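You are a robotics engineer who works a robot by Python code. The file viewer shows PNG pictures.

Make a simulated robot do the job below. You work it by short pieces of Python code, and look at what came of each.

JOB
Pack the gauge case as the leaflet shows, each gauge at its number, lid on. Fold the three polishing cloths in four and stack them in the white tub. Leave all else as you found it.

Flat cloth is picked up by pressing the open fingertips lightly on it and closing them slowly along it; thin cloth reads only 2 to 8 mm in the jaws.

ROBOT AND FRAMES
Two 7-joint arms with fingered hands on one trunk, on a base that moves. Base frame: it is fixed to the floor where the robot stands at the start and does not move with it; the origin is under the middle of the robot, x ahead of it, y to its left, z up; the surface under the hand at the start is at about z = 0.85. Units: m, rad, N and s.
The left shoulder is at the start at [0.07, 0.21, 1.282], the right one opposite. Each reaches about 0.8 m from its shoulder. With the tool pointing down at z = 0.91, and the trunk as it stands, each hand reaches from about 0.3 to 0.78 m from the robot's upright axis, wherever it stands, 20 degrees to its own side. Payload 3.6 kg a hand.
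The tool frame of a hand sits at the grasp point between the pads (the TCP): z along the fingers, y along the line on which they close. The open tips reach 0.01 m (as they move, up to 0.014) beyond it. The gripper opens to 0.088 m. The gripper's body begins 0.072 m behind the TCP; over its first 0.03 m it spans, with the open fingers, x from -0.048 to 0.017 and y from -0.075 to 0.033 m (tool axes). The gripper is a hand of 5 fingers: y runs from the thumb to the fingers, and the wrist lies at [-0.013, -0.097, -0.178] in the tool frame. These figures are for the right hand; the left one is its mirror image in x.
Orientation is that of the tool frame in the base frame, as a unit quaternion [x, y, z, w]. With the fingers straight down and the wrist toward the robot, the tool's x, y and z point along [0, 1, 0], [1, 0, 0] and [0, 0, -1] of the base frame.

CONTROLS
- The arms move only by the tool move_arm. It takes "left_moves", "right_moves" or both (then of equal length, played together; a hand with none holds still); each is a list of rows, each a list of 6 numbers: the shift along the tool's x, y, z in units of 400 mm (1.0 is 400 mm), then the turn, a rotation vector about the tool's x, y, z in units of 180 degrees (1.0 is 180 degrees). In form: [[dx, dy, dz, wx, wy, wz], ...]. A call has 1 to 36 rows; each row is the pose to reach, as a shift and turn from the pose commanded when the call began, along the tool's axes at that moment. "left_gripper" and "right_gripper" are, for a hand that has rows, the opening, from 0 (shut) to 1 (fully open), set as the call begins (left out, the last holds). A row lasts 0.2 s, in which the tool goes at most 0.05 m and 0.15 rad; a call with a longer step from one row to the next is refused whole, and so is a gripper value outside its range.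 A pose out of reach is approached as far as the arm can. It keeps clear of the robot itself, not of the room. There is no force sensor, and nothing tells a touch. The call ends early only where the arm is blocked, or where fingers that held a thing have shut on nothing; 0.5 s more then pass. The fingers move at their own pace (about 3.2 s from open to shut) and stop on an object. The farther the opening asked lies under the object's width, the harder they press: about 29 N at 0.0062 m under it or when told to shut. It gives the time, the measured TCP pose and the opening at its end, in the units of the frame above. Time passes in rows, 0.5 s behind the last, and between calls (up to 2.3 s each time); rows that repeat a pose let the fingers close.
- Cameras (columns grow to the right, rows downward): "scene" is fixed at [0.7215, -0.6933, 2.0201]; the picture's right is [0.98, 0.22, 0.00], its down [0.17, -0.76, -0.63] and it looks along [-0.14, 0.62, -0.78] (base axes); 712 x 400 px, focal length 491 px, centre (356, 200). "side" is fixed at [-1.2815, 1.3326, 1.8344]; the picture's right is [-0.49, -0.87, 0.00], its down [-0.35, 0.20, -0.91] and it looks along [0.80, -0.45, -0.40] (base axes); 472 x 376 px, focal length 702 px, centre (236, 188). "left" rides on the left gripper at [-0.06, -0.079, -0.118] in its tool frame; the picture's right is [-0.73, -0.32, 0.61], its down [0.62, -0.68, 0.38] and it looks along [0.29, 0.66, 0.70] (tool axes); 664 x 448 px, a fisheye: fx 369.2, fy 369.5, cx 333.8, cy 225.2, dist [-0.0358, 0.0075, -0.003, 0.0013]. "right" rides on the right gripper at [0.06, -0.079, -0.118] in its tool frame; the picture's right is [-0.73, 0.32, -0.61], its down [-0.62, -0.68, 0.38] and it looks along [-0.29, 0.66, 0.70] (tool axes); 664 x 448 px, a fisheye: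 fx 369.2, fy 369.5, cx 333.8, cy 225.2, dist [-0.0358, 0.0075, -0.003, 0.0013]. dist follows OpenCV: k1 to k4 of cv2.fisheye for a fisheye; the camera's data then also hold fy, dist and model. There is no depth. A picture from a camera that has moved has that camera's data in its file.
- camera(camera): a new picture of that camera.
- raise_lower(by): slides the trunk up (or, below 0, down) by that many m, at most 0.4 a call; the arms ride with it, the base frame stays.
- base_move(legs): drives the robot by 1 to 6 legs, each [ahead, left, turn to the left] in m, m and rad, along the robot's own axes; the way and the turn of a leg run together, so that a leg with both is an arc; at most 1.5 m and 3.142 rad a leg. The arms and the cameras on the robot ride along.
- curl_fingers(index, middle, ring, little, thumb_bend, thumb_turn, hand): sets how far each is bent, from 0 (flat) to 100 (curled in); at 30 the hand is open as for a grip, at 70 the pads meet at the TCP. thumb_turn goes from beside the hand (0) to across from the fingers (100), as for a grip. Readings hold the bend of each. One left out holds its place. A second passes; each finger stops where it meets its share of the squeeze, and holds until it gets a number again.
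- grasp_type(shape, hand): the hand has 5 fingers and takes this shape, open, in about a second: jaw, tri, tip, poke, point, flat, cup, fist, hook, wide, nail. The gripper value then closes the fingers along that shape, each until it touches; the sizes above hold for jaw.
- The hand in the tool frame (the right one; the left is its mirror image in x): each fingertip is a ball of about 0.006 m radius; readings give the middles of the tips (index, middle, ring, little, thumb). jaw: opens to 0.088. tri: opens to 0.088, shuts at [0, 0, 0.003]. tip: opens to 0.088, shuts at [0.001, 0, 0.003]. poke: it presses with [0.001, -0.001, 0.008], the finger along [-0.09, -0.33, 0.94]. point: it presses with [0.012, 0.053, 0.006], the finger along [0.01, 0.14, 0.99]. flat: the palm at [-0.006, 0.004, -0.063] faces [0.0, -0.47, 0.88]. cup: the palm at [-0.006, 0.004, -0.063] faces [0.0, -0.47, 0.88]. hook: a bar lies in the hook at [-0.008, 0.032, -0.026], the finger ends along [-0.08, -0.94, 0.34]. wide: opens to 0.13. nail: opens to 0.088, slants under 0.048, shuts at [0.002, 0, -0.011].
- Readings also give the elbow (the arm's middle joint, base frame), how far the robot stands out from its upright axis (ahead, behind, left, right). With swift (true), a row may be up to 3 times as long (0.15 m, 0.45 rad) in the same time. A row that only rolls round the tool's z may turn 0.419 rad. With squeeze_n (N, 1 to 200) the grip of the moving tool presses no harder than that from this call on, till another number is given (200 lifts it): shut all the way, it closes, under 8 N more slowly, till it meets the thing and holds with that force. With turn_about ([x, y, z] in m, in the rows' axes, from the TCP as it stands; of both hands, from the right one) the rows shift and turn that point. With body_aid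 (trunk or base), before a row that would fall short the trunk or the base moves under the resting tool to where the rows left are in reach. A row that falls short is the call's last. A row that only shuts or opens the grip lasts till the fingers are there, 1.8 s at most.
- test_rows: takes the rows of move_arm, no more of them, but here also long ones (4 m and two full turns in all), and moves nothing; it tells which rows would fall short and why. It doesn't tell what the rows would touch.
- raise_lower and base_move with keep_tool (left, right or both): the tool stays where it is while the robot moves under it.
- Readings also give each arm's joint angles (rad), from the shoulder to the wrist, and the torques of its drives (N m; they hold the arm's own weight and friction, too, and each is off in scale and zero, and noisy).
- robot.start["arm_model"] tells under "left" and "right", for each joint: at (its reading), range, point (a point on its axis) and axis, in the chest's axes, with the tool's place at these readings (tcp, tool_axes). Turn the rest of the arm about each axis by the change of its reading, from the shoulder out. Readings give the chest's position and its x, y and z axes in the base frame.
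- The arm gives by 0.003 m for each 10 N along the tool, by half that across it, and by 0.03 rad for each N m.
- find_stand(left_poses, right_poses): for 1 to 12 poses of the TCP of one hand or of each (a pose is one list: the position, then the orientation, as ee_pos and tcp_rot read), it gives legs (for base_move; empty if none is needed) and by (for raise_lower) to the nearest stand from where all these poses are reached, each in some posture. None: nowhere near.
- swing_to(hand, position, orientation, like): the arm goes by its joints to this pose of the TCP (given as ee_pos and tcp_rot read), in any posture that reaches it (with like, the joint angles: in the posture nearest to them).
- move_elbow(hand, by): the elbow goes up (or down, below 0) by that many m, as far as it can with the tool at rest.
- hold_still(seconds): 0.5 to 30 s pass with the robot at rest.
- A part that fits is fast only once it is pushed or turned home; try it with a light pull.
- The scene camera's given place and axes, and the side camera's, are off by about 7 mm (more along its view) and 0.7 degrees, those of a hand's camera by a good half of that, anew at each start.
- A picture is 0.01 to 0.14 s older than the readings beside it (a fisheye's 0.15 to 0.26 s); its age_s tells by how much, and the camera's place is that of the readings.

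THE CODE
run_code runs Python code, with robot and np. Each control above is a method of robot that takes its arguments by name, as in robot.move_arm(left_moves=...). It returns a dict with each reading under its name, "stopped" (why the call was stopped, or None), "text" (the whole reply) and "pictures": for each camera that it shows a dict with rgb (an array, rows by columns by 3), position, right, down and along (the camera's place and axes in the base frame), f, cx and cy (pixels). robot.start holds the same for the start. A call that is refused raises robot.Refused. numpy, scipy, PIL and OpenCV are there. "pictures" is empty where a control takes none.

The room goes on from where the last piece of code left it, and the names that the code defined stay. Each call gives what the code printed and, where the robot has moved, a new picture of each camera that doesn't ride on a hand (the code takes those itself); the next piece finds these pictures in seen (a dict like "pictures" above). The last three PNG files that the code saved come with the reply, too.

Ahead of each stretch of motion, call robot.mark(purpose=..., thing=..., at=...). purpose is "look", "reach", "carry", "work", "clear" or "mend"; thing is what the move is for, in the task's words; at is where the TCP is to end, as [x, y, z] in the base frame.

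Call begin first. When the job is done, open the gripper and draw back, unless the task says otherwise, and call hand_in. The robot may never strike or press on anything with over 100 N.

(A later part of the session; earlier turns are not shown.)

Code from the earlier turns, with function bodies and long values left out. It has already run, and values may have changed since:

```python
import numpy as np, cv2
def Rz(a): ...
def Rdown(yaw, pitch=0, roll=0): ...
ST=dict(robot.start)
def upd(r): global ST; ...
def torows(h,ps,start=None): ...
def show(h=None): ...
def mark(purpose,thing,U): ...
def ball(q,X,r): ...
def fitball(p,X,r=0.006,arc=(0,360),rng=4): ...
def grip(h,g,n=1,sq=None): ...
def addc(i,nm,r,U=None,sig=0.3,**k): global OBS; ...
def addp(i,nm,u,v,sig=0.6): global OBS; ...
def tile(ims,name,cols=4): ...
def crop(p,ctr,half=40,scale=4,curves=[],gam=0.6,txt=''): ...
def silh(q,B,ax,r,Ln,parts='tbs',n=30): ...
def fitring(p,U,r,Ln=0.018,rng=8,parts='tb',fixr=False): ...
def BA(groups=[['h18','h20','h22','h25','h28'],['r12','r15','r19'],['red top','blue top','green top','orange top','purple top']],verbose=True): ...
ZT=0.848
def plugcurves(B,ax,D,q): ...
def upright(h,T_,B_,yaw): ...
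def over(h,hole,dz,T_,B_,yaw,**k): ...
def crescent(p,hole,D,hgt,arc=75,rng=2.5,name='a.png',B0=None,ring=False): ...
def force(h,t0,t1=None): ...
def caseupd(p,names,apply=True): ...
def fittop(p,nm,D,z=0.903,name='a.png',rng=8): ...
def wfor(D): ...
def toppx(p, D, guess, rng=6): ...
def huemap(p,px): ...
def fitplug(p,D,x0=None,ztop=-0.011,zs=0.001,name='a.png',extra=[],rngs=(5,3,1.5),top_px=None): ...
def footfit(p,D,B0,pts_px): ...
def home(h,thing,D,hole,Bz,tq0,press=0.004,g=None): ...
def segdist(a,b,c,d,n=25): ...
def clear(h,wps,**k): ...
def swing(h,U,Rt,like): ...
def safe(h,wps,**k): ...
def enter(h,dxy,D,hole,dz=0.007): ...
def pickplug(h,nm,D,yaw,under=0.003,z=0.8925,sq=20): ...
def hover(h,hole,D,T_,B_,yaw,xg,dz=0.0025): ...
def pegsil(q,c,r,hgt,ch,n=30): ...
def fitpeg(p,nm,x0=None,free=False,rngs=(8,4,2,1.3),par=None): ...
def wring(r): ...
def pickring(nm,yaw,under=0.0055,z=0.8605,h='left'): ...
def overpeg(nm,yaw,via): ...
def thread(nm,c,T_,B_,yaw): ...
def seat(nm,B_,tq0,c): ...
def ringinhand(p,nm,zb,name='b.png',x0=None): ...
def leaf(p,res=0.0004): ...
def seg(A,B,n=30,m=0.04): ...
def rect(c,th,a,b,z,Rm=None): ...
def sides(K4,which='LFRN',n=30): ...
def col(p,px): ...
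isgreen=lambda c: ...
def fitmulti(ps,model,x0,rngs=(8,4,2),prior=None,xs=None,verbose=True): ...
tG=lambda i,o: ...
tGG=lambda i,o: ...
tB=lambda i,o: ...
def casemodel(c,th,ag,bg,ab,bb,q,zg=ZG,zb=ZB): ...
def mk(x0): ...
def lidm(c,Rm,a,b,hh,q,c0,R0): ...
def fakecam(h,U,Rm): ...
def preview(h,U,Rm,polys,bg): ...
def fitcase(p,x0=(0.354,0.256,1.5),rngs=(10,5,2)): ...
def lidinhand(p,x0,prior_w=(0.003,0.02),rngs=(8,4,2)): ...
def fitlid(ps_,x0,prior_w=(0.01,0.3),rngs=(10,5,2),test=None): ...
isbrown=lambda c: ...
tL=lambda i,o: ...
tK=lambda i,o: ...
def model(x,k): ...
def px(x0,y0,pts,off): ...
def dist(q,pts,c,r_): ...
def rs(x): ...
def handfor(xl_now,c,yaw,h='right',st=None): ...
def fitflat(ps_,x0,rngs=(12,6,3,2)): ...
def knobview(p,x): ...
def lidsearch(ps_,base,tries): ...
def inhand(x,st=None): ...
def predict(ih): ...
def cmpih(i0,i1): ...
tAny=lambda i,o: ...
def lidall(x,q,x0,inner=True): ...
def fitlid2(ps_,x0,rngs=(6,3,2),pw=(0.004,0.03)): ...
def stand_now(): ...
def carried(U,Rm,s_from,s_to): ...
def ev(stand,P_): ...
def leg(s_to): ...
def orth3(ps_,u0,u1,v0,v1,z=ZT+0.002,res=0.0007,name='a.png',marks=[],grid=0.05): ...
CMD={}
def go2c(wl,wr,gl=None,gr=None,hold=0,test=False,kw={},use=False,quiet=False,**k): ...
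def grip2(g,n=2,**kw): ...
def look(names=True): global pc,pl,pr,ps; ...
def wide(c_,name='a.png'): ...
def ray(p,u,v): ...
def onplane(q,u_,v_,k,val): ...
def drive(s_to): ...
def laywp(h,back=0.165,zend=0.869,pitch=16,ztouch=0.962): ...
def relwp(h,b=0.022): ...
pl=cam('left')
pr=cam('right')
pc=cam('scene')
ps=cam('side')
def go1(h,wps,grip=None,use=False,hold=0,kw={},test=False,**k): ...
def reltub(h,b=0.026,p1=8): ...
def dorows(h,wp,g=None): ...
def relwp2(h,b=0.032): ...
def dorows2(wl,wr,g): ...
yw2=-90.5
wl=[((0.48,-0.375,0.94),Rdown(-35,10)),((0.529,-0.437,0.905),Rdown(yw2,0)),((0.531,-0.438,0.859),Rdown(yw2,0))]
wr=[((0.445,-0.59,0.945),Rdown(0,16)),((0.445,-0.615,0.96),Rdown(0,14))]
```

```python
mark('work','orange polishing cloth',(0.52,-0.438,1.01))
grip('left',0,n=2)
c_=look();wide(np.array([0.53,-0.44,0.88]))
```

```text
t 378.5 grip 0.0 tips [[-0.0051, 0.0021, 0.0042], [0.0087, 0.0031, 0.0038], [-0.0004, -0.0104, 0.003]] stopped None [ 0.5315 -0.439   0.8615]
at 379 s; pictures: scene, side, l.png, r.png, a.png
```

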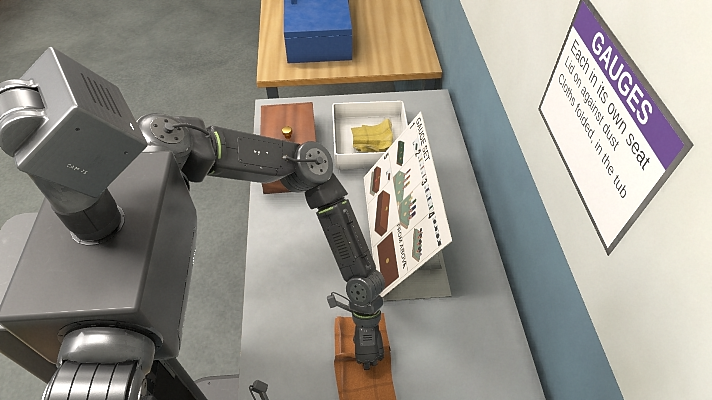

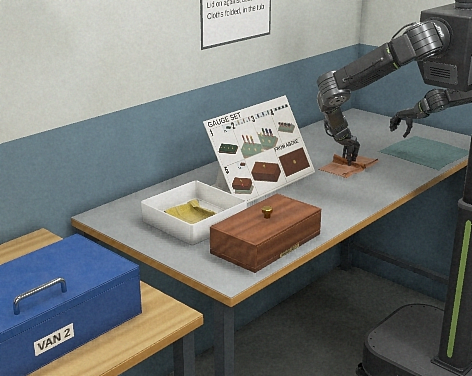

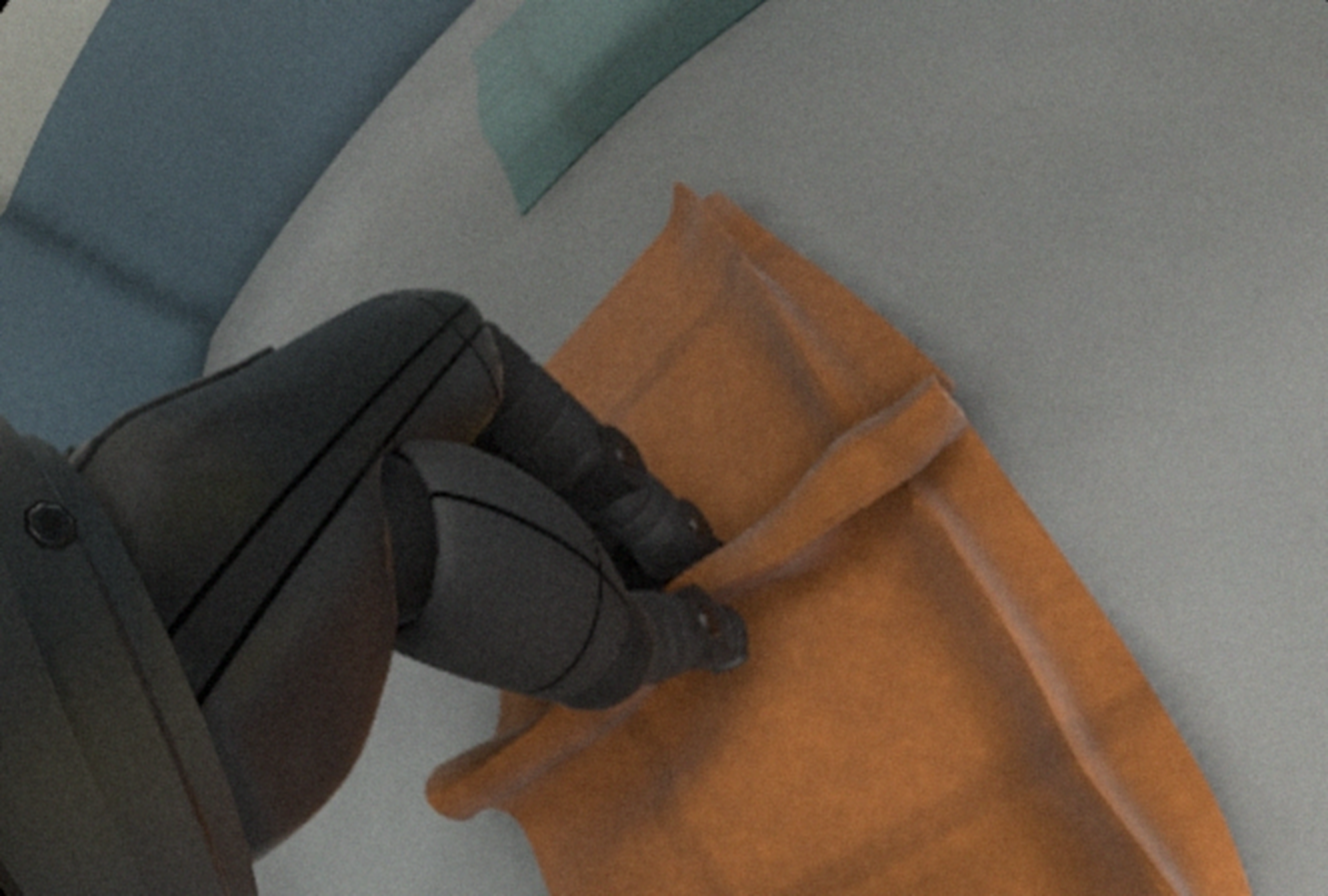

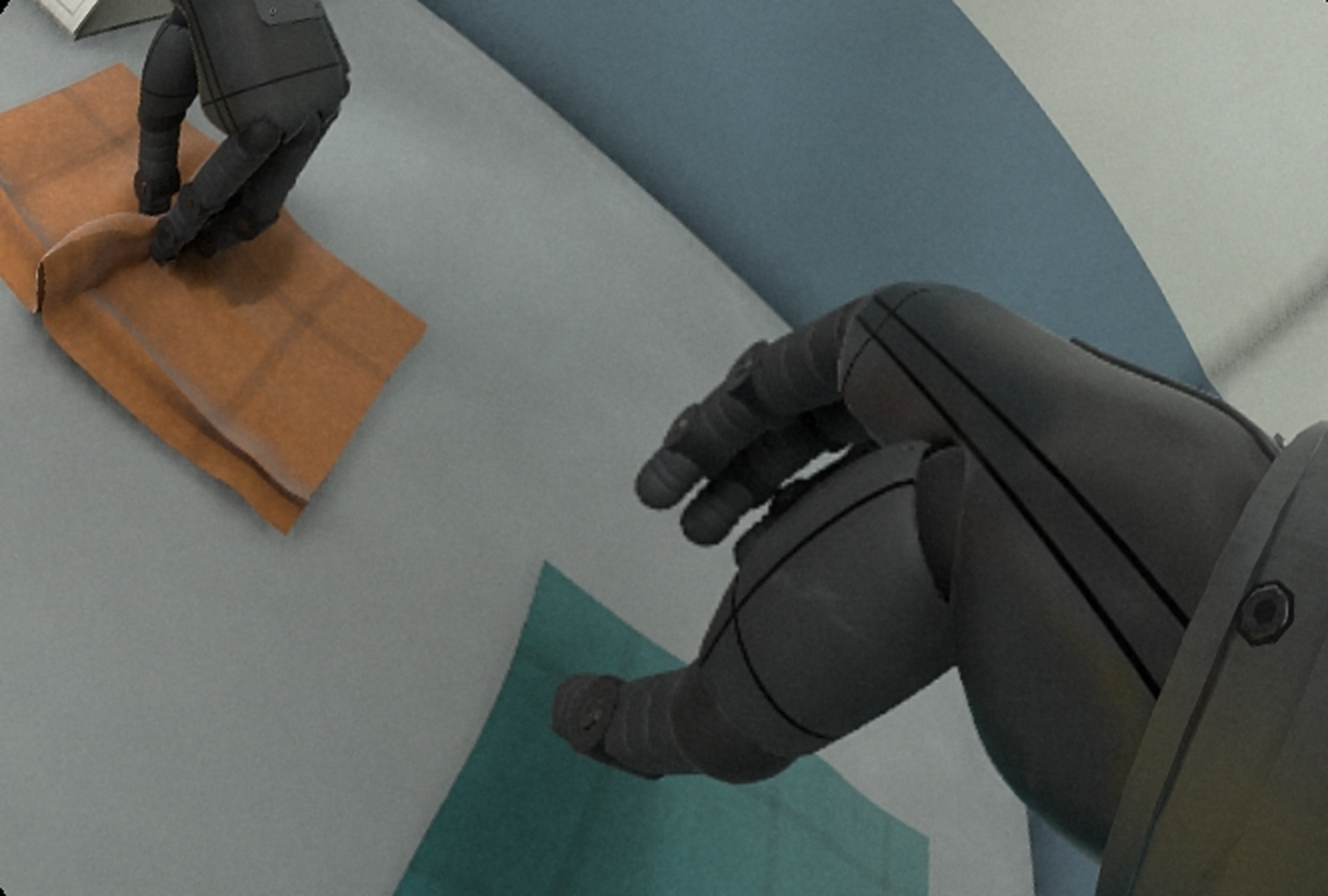

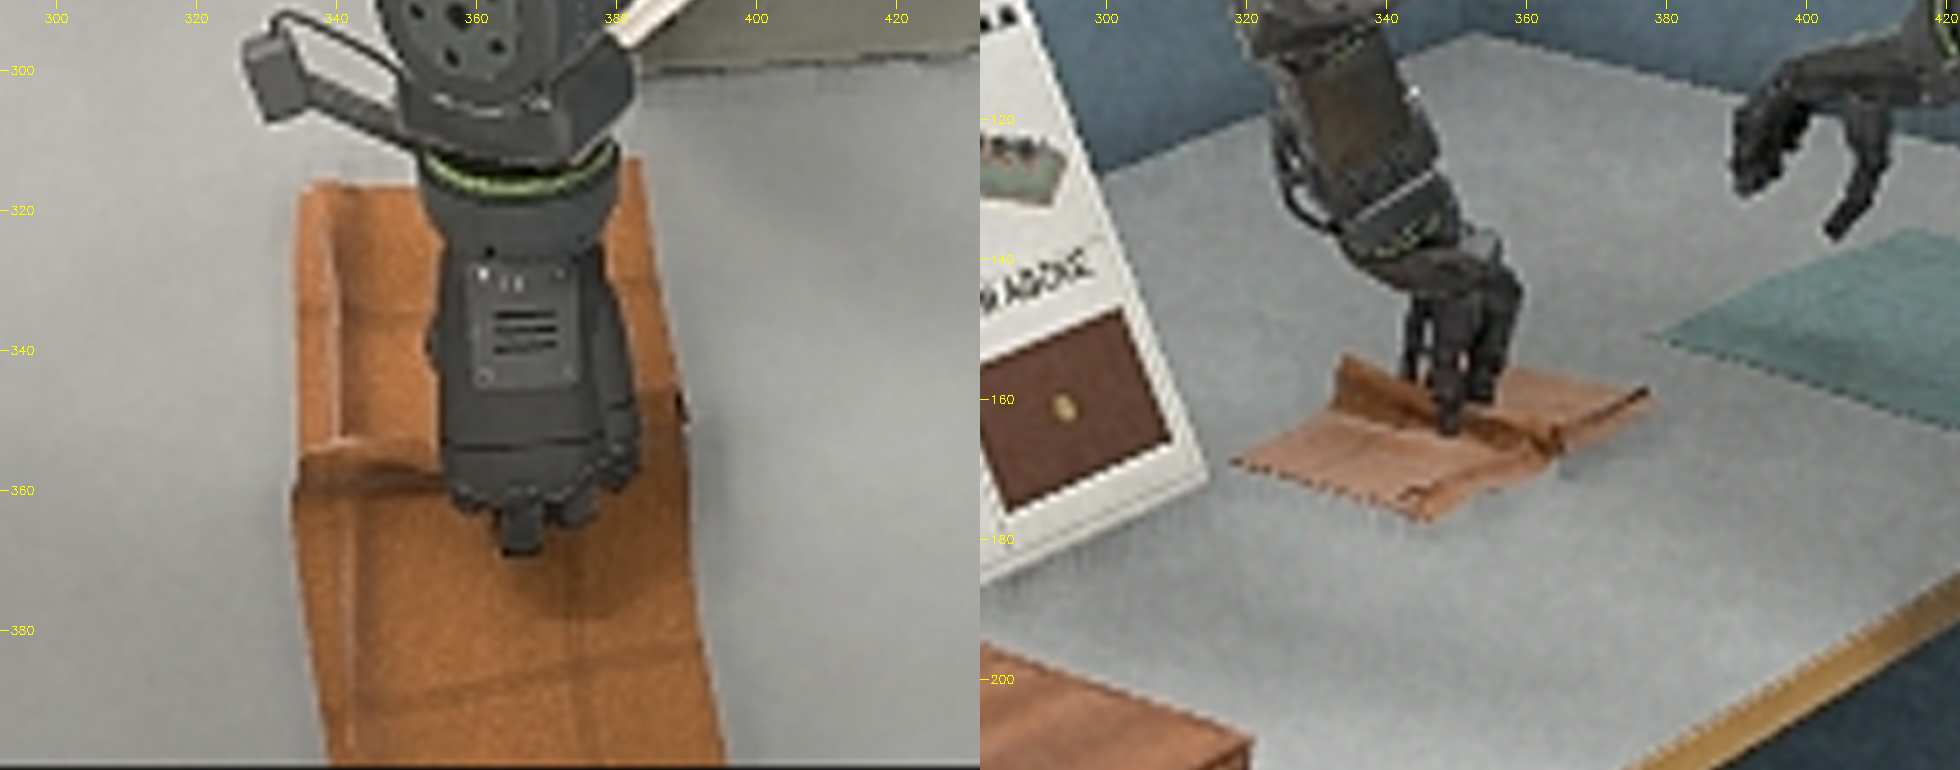

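```python
go1('left',[((0.531,-0.438,0.95),Rdown(yw2)),((0.515,-0.438,1.015),Rdown(yw2))],use=True,hold=1,v=0.022)
c_=look();wide(np.array([0.52,-0.44,0.93]))
```

```text
left uvz [ 0.5155 -0.4388  1.0154] yaw -90.6 z-axis [ 0.0026  0.0036 -1.    ] grip 0.0 q [1.421, 0.571, -2.065, 1.847, 1.522, -0.443, -0.393] elbow [ 0.454 -0.101  1.343]
t 380.9 base [0.2457, -0.3976, 0.296] chest [0.2472, -0.4005, 1.3974] stopped None
lag mm [ 0.5 -0.8  0.4]
at 382 s; pictures: scene, side, l.png, r.png, a.png
```

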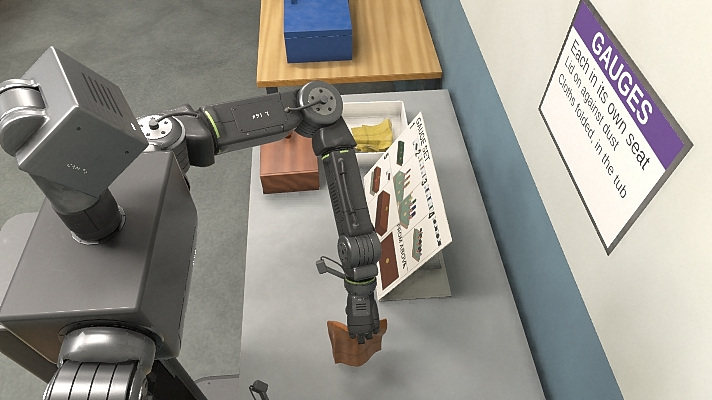

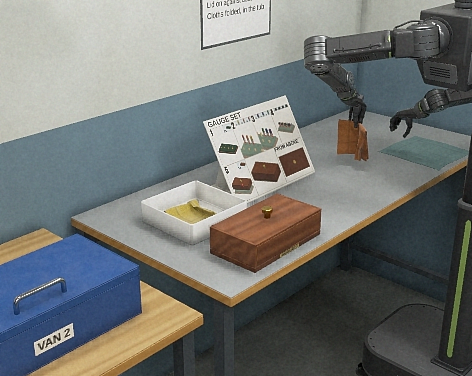

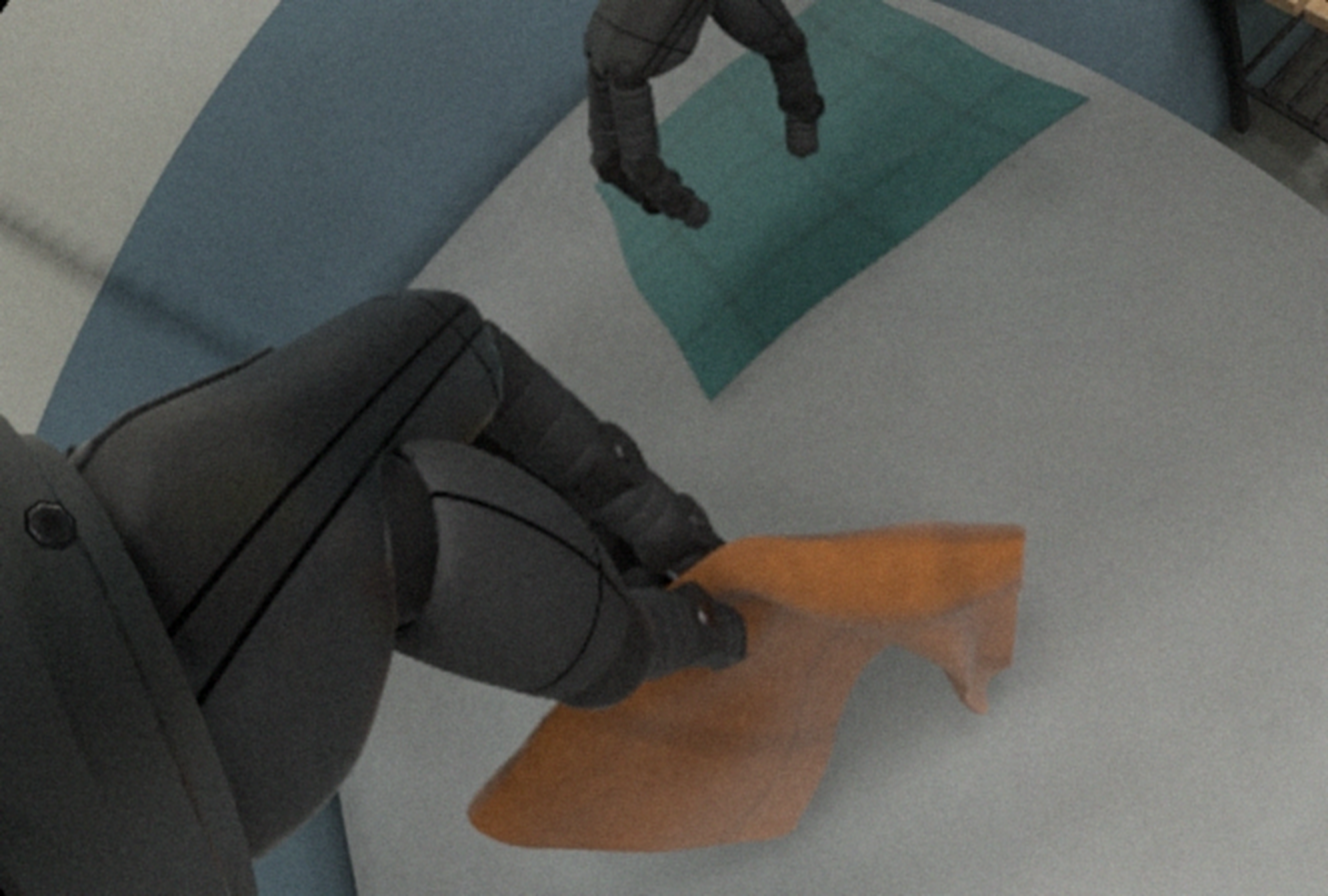

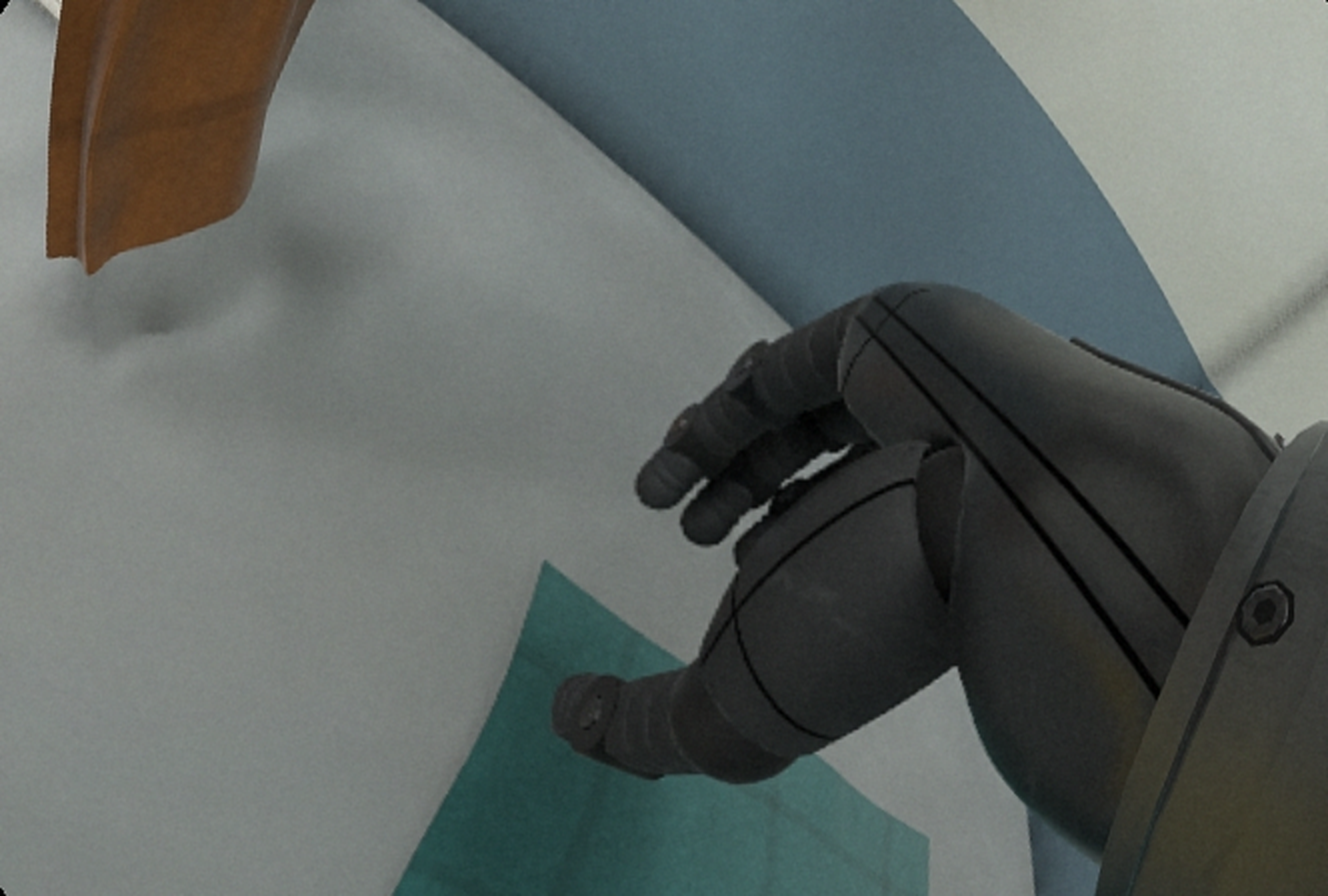

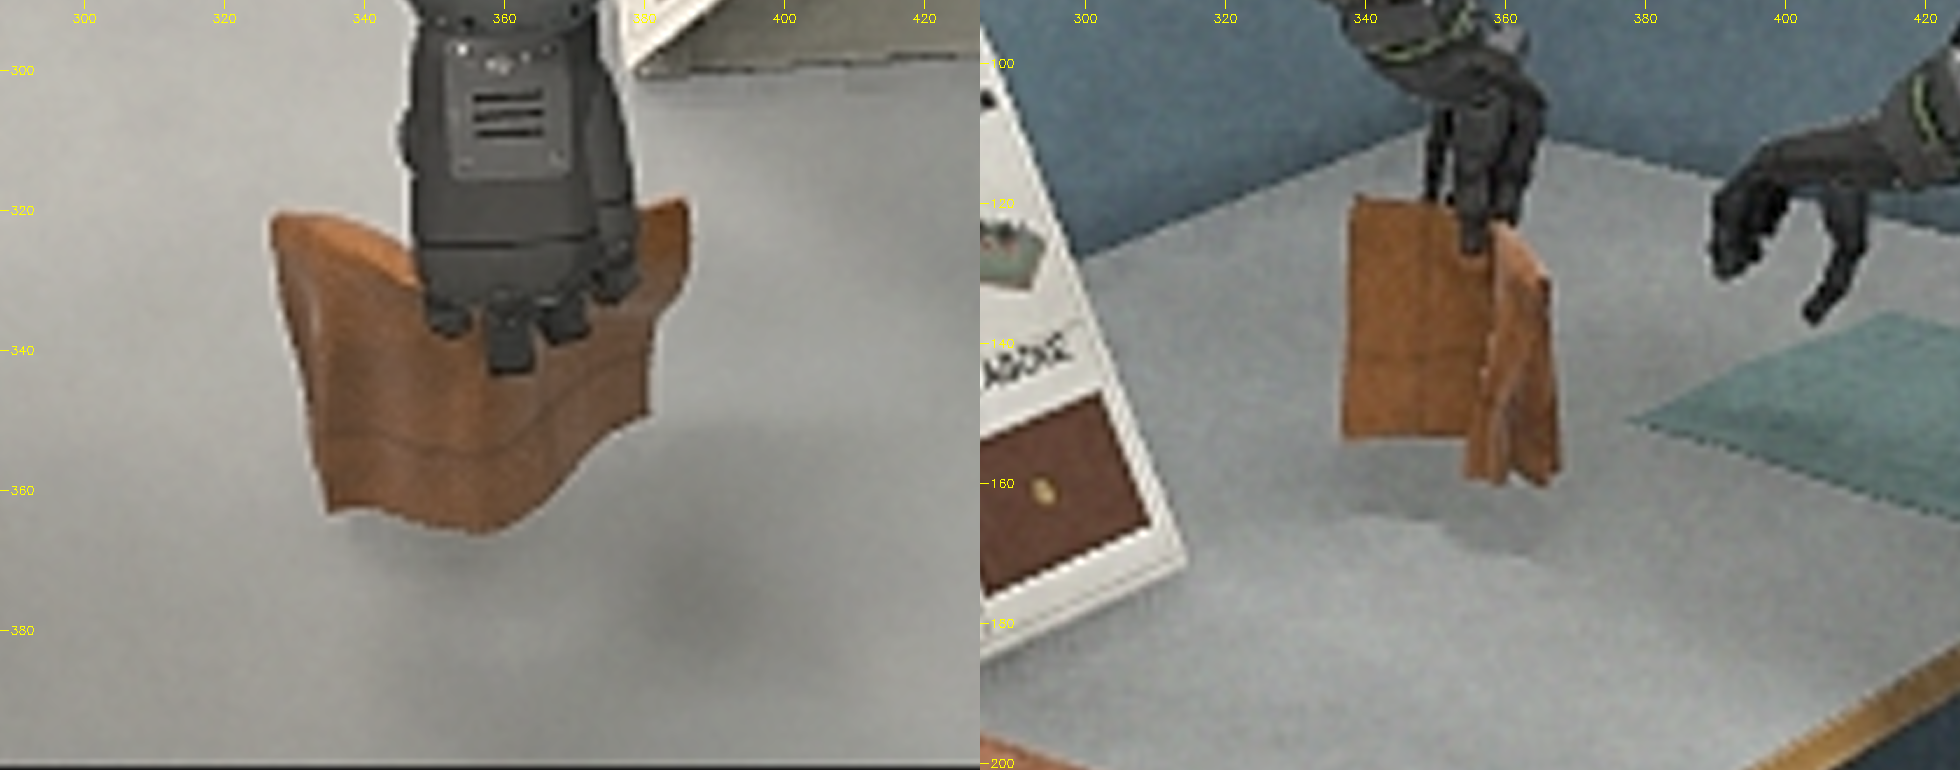

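```python
show();print(stand_now(),CMD['left'][0],CMD['right'][0])
pl_teal=pl
orth3([pl,pr,ps],0.20,0.62,-1.0,-0.56,z=ZT+0.002,res=0.0007)
```

```text
left uvz [ 0.5155 -0.4388  1.0154] yaw -90.6 z-axis [ 0.0026  0.0036 -1.    ] grip 0.0 q [1.421, 0.571, -2.065, 1.847, 1.522, -0.443, -0.393] elbow [ 0.454 -0.101  1.343]
right uvz [ 0.4453 -0.6166  0.9591] yaw 0.1 z-axis [ 0.2386  0.0015 -0.9711] grip 0.0411 q [-0.241, 0.794, -0.836, 2.234, -0.555, -1.079, 1.293] elbow [ 0.151 -0.869  1.169]
t 380.9 base [0.2457, -0.3976, 0.296] chest [0.2472, -0.4005, 1.3974] stopped None
[ 0.1187 -0.4521 -0.0404] [ 0.515 -0.438  1.015] [ 0.445 -0.615  0.96 ]
at 382 s; pictures: a.png
```

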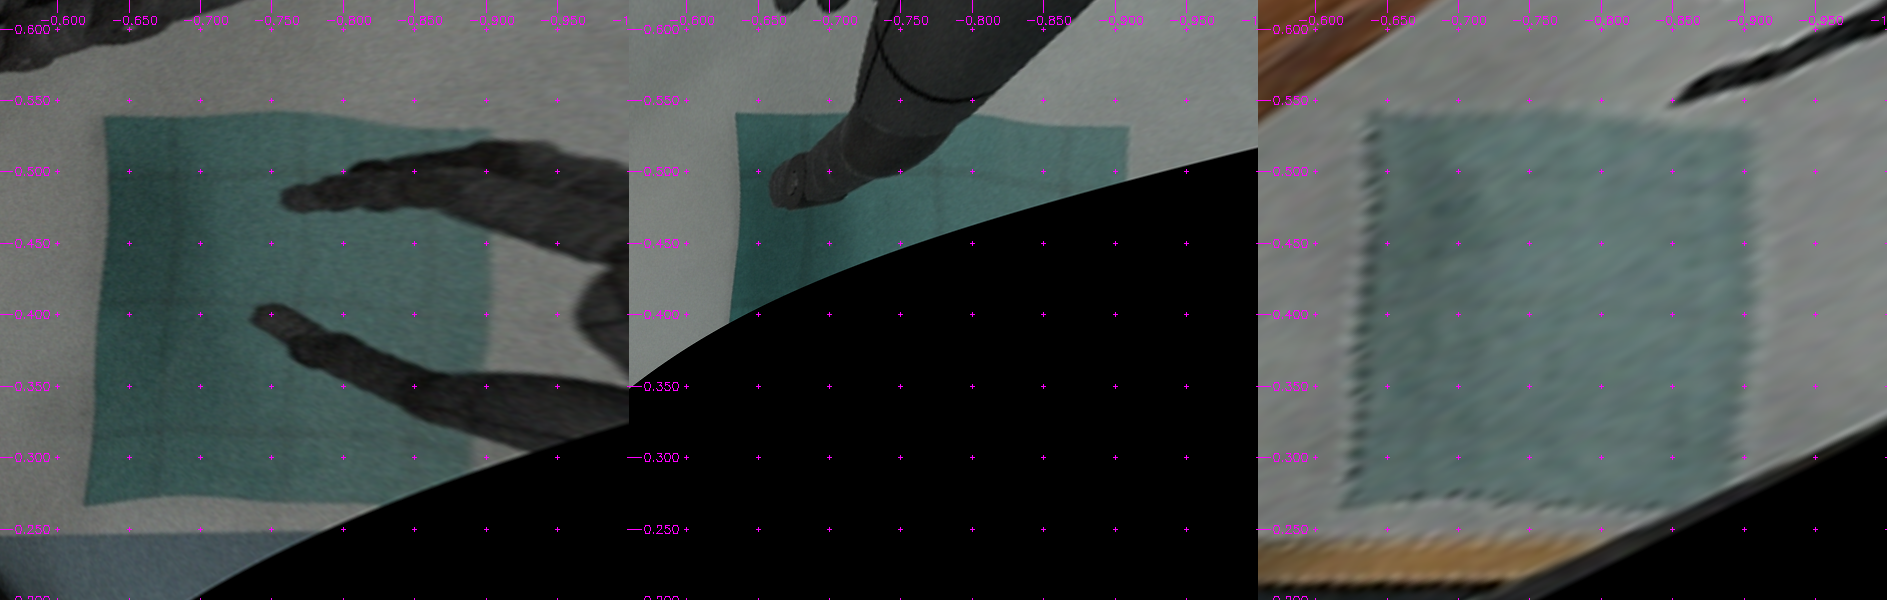

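```python
W1=[((0.505,-0.37,1.04),Rdown(-62,3)),((0.505,-0.22,1.07),Rdown(-20,6)),((0.484,-0.06,1.07),Rdown(0,5))]
go1('left',W1,use=True,test=True,rad=0.08,v=0.032,w=0.11)
mark('carry','orange polishing cloth',(0.66,0.295,0.895))
go1('left',W1,use=True,rad=0.08,v=0.032,w=0.11)
drive((0.11,-0.10,0))
c_=look();wide(np.array([0.55,0.29,0.95]))
```

```text
18 every row is in reach
left uvz [ 0.4842 -0.0609  1.0698] yaw 0.2 z-axis [ 0.0891  0.004  -0.996 ] grip 0.0 q [1.004, 1.758, -1.698, 2.25, 0.29, -0.518, 1.292] elbow [0.161 0.063 1.41 ]
t 387.1 base [0.2457, -0.3976, 0.296] chest [0.2455, -0.3995, 1.3972] stopped None
lag mm [ 0.2 -0.9 -0.2]
left uvz [0.4731 0.2995 1.0696] yaw 0.4 z-axis [ 0.0883 -0.0014 -0.9961] grip 0.0 q [1.002, 1.759, -1.695, 2.248, 0.298, -0.515, 1.286] elbow [0.149 0.42  1.41 ]
right uvz [ 0.4375 -0.2549  0.9598] yaw 0.4 z-axis [ 0.2382 -0.0008 -0.9712] grip 0.0411 q [-0.237, 0.792, -0.836, 2.234, -0.552, -1.08, 1.29] elbow [ 0.145 -0.511  1.168]
t 390.5 base [0.129, -0.0638, 0.303] chest [0.1321, -0.0589, 1.3972] stopped None
[ 0.1047 -0.0987  0.3606]
at 392 s; pictures: scene, side, l.png, r.png, a.png
```

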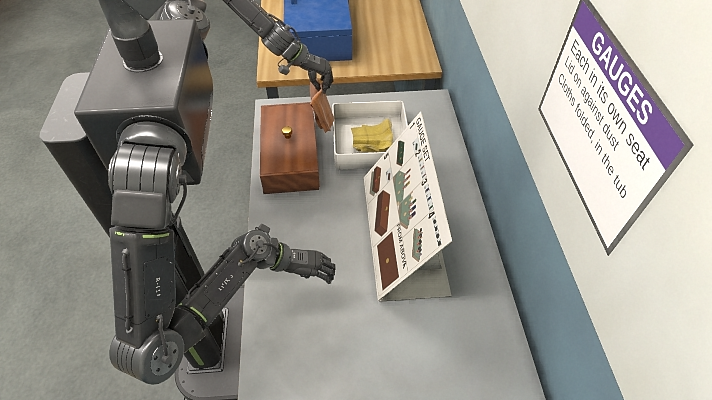

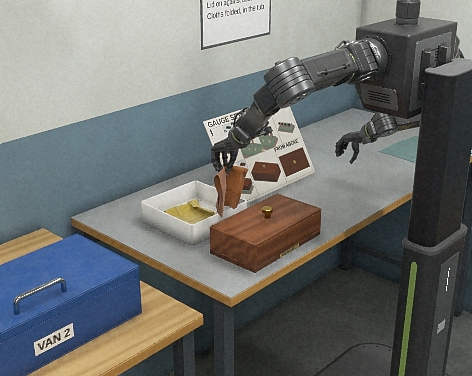

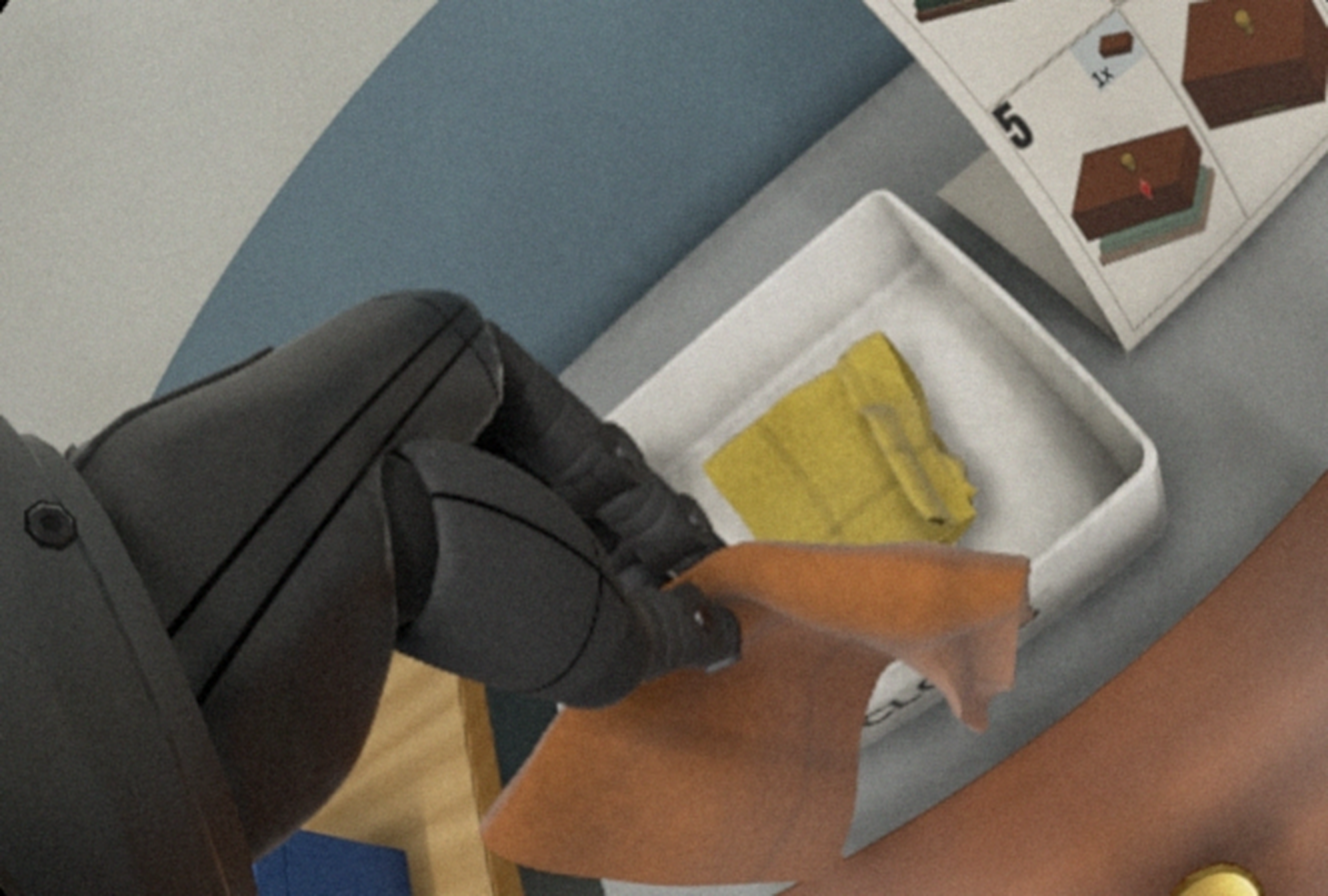

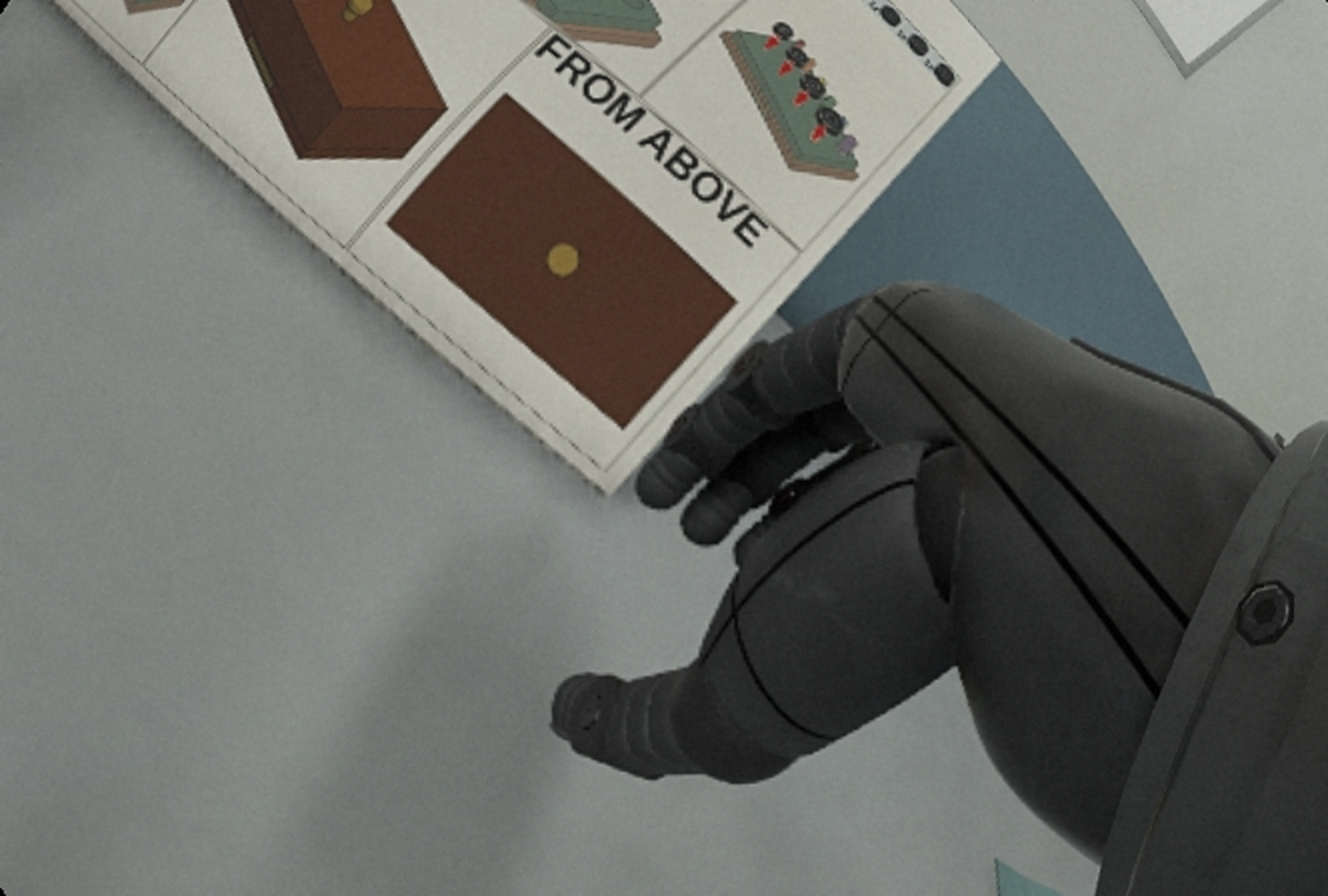

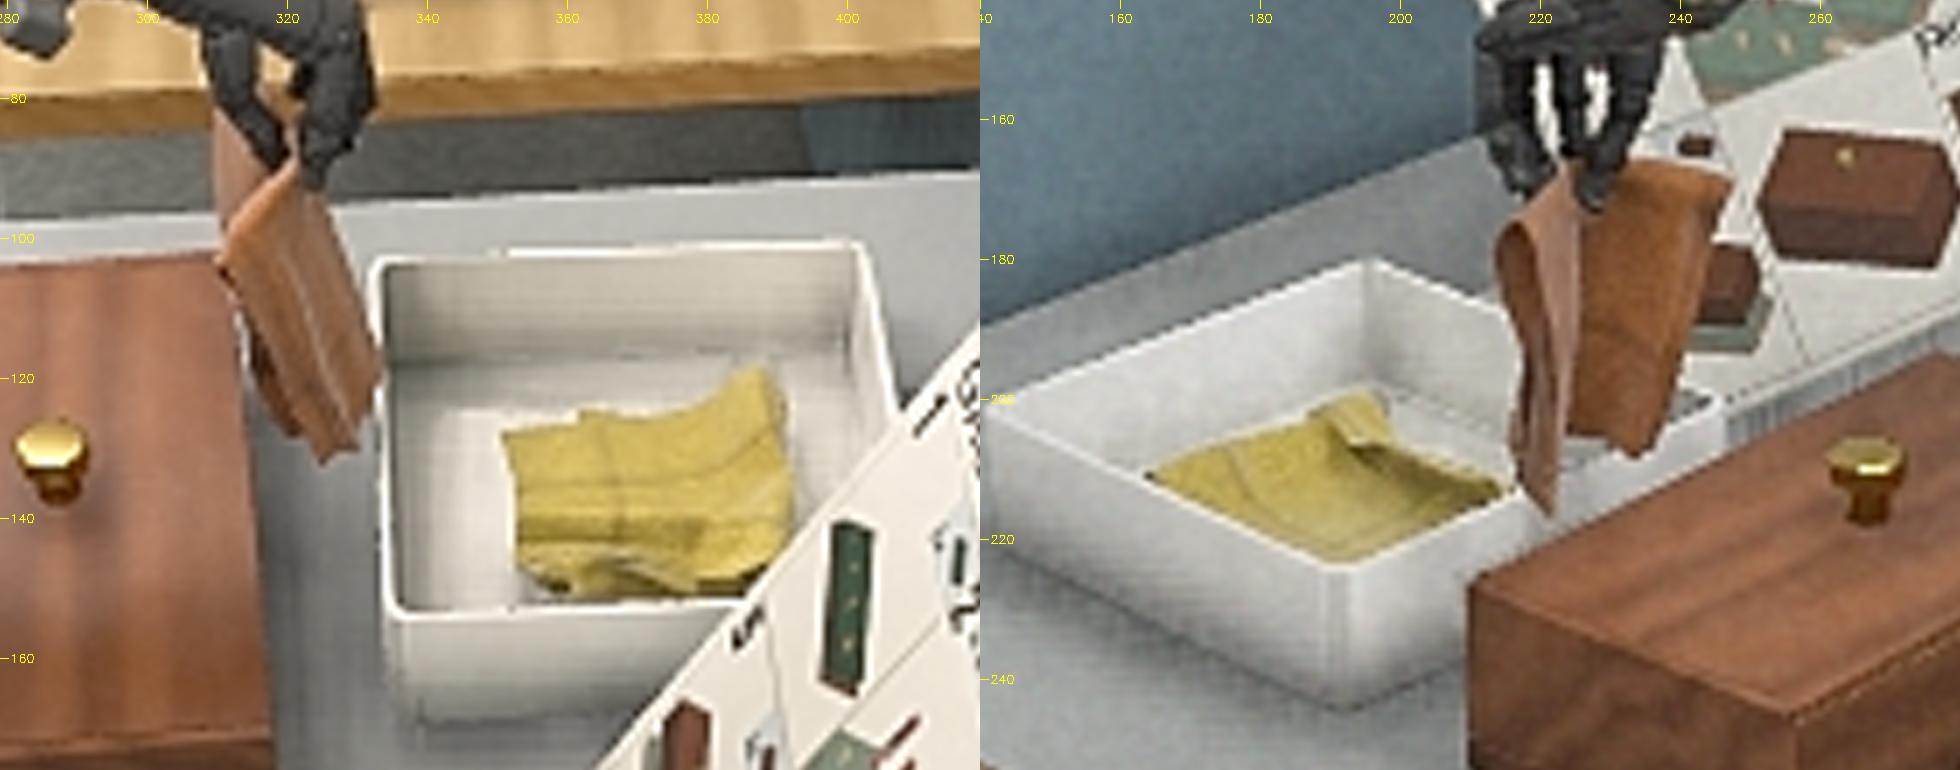

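```python
W2=[((0.474,0.295,1.03),Rdown(0,-2)),((0.52,0.294,1.015),Rdown(0,-5)),((0.57,0.294,0.987),Rdown(0,-8))]
W3=[((0.632,0.294,0.942),Rdown(0,-8)),((0.662,0.294,0.893),Rdown(0,-8))]
go1('left',W2+W3,use=True,v=0.016,w=0.07,rad=0.02,hold=1)
c_=look();wide(np.array([0.60,0.29,0.90]))
```

```text
left uvz [0.6683 0.2964 0.8929] yaw -0.2 z-axis [-0.1361 -0.0037 -0.9907] grip 0.0 q [0.958, 0.819, -1.639, 0.953, 1.319, -0.408, 0.321] elbow [0.364 0.318 1.264]
t 396.8 base [0.129, -0.0638, 0.303] chest [0.134, -0.0603, 1.3978] stopped None
lag mm [ 6.3  2.4 -0.1]
at 397 s; pictures: scene, side, l.png, r.png, a.png
```

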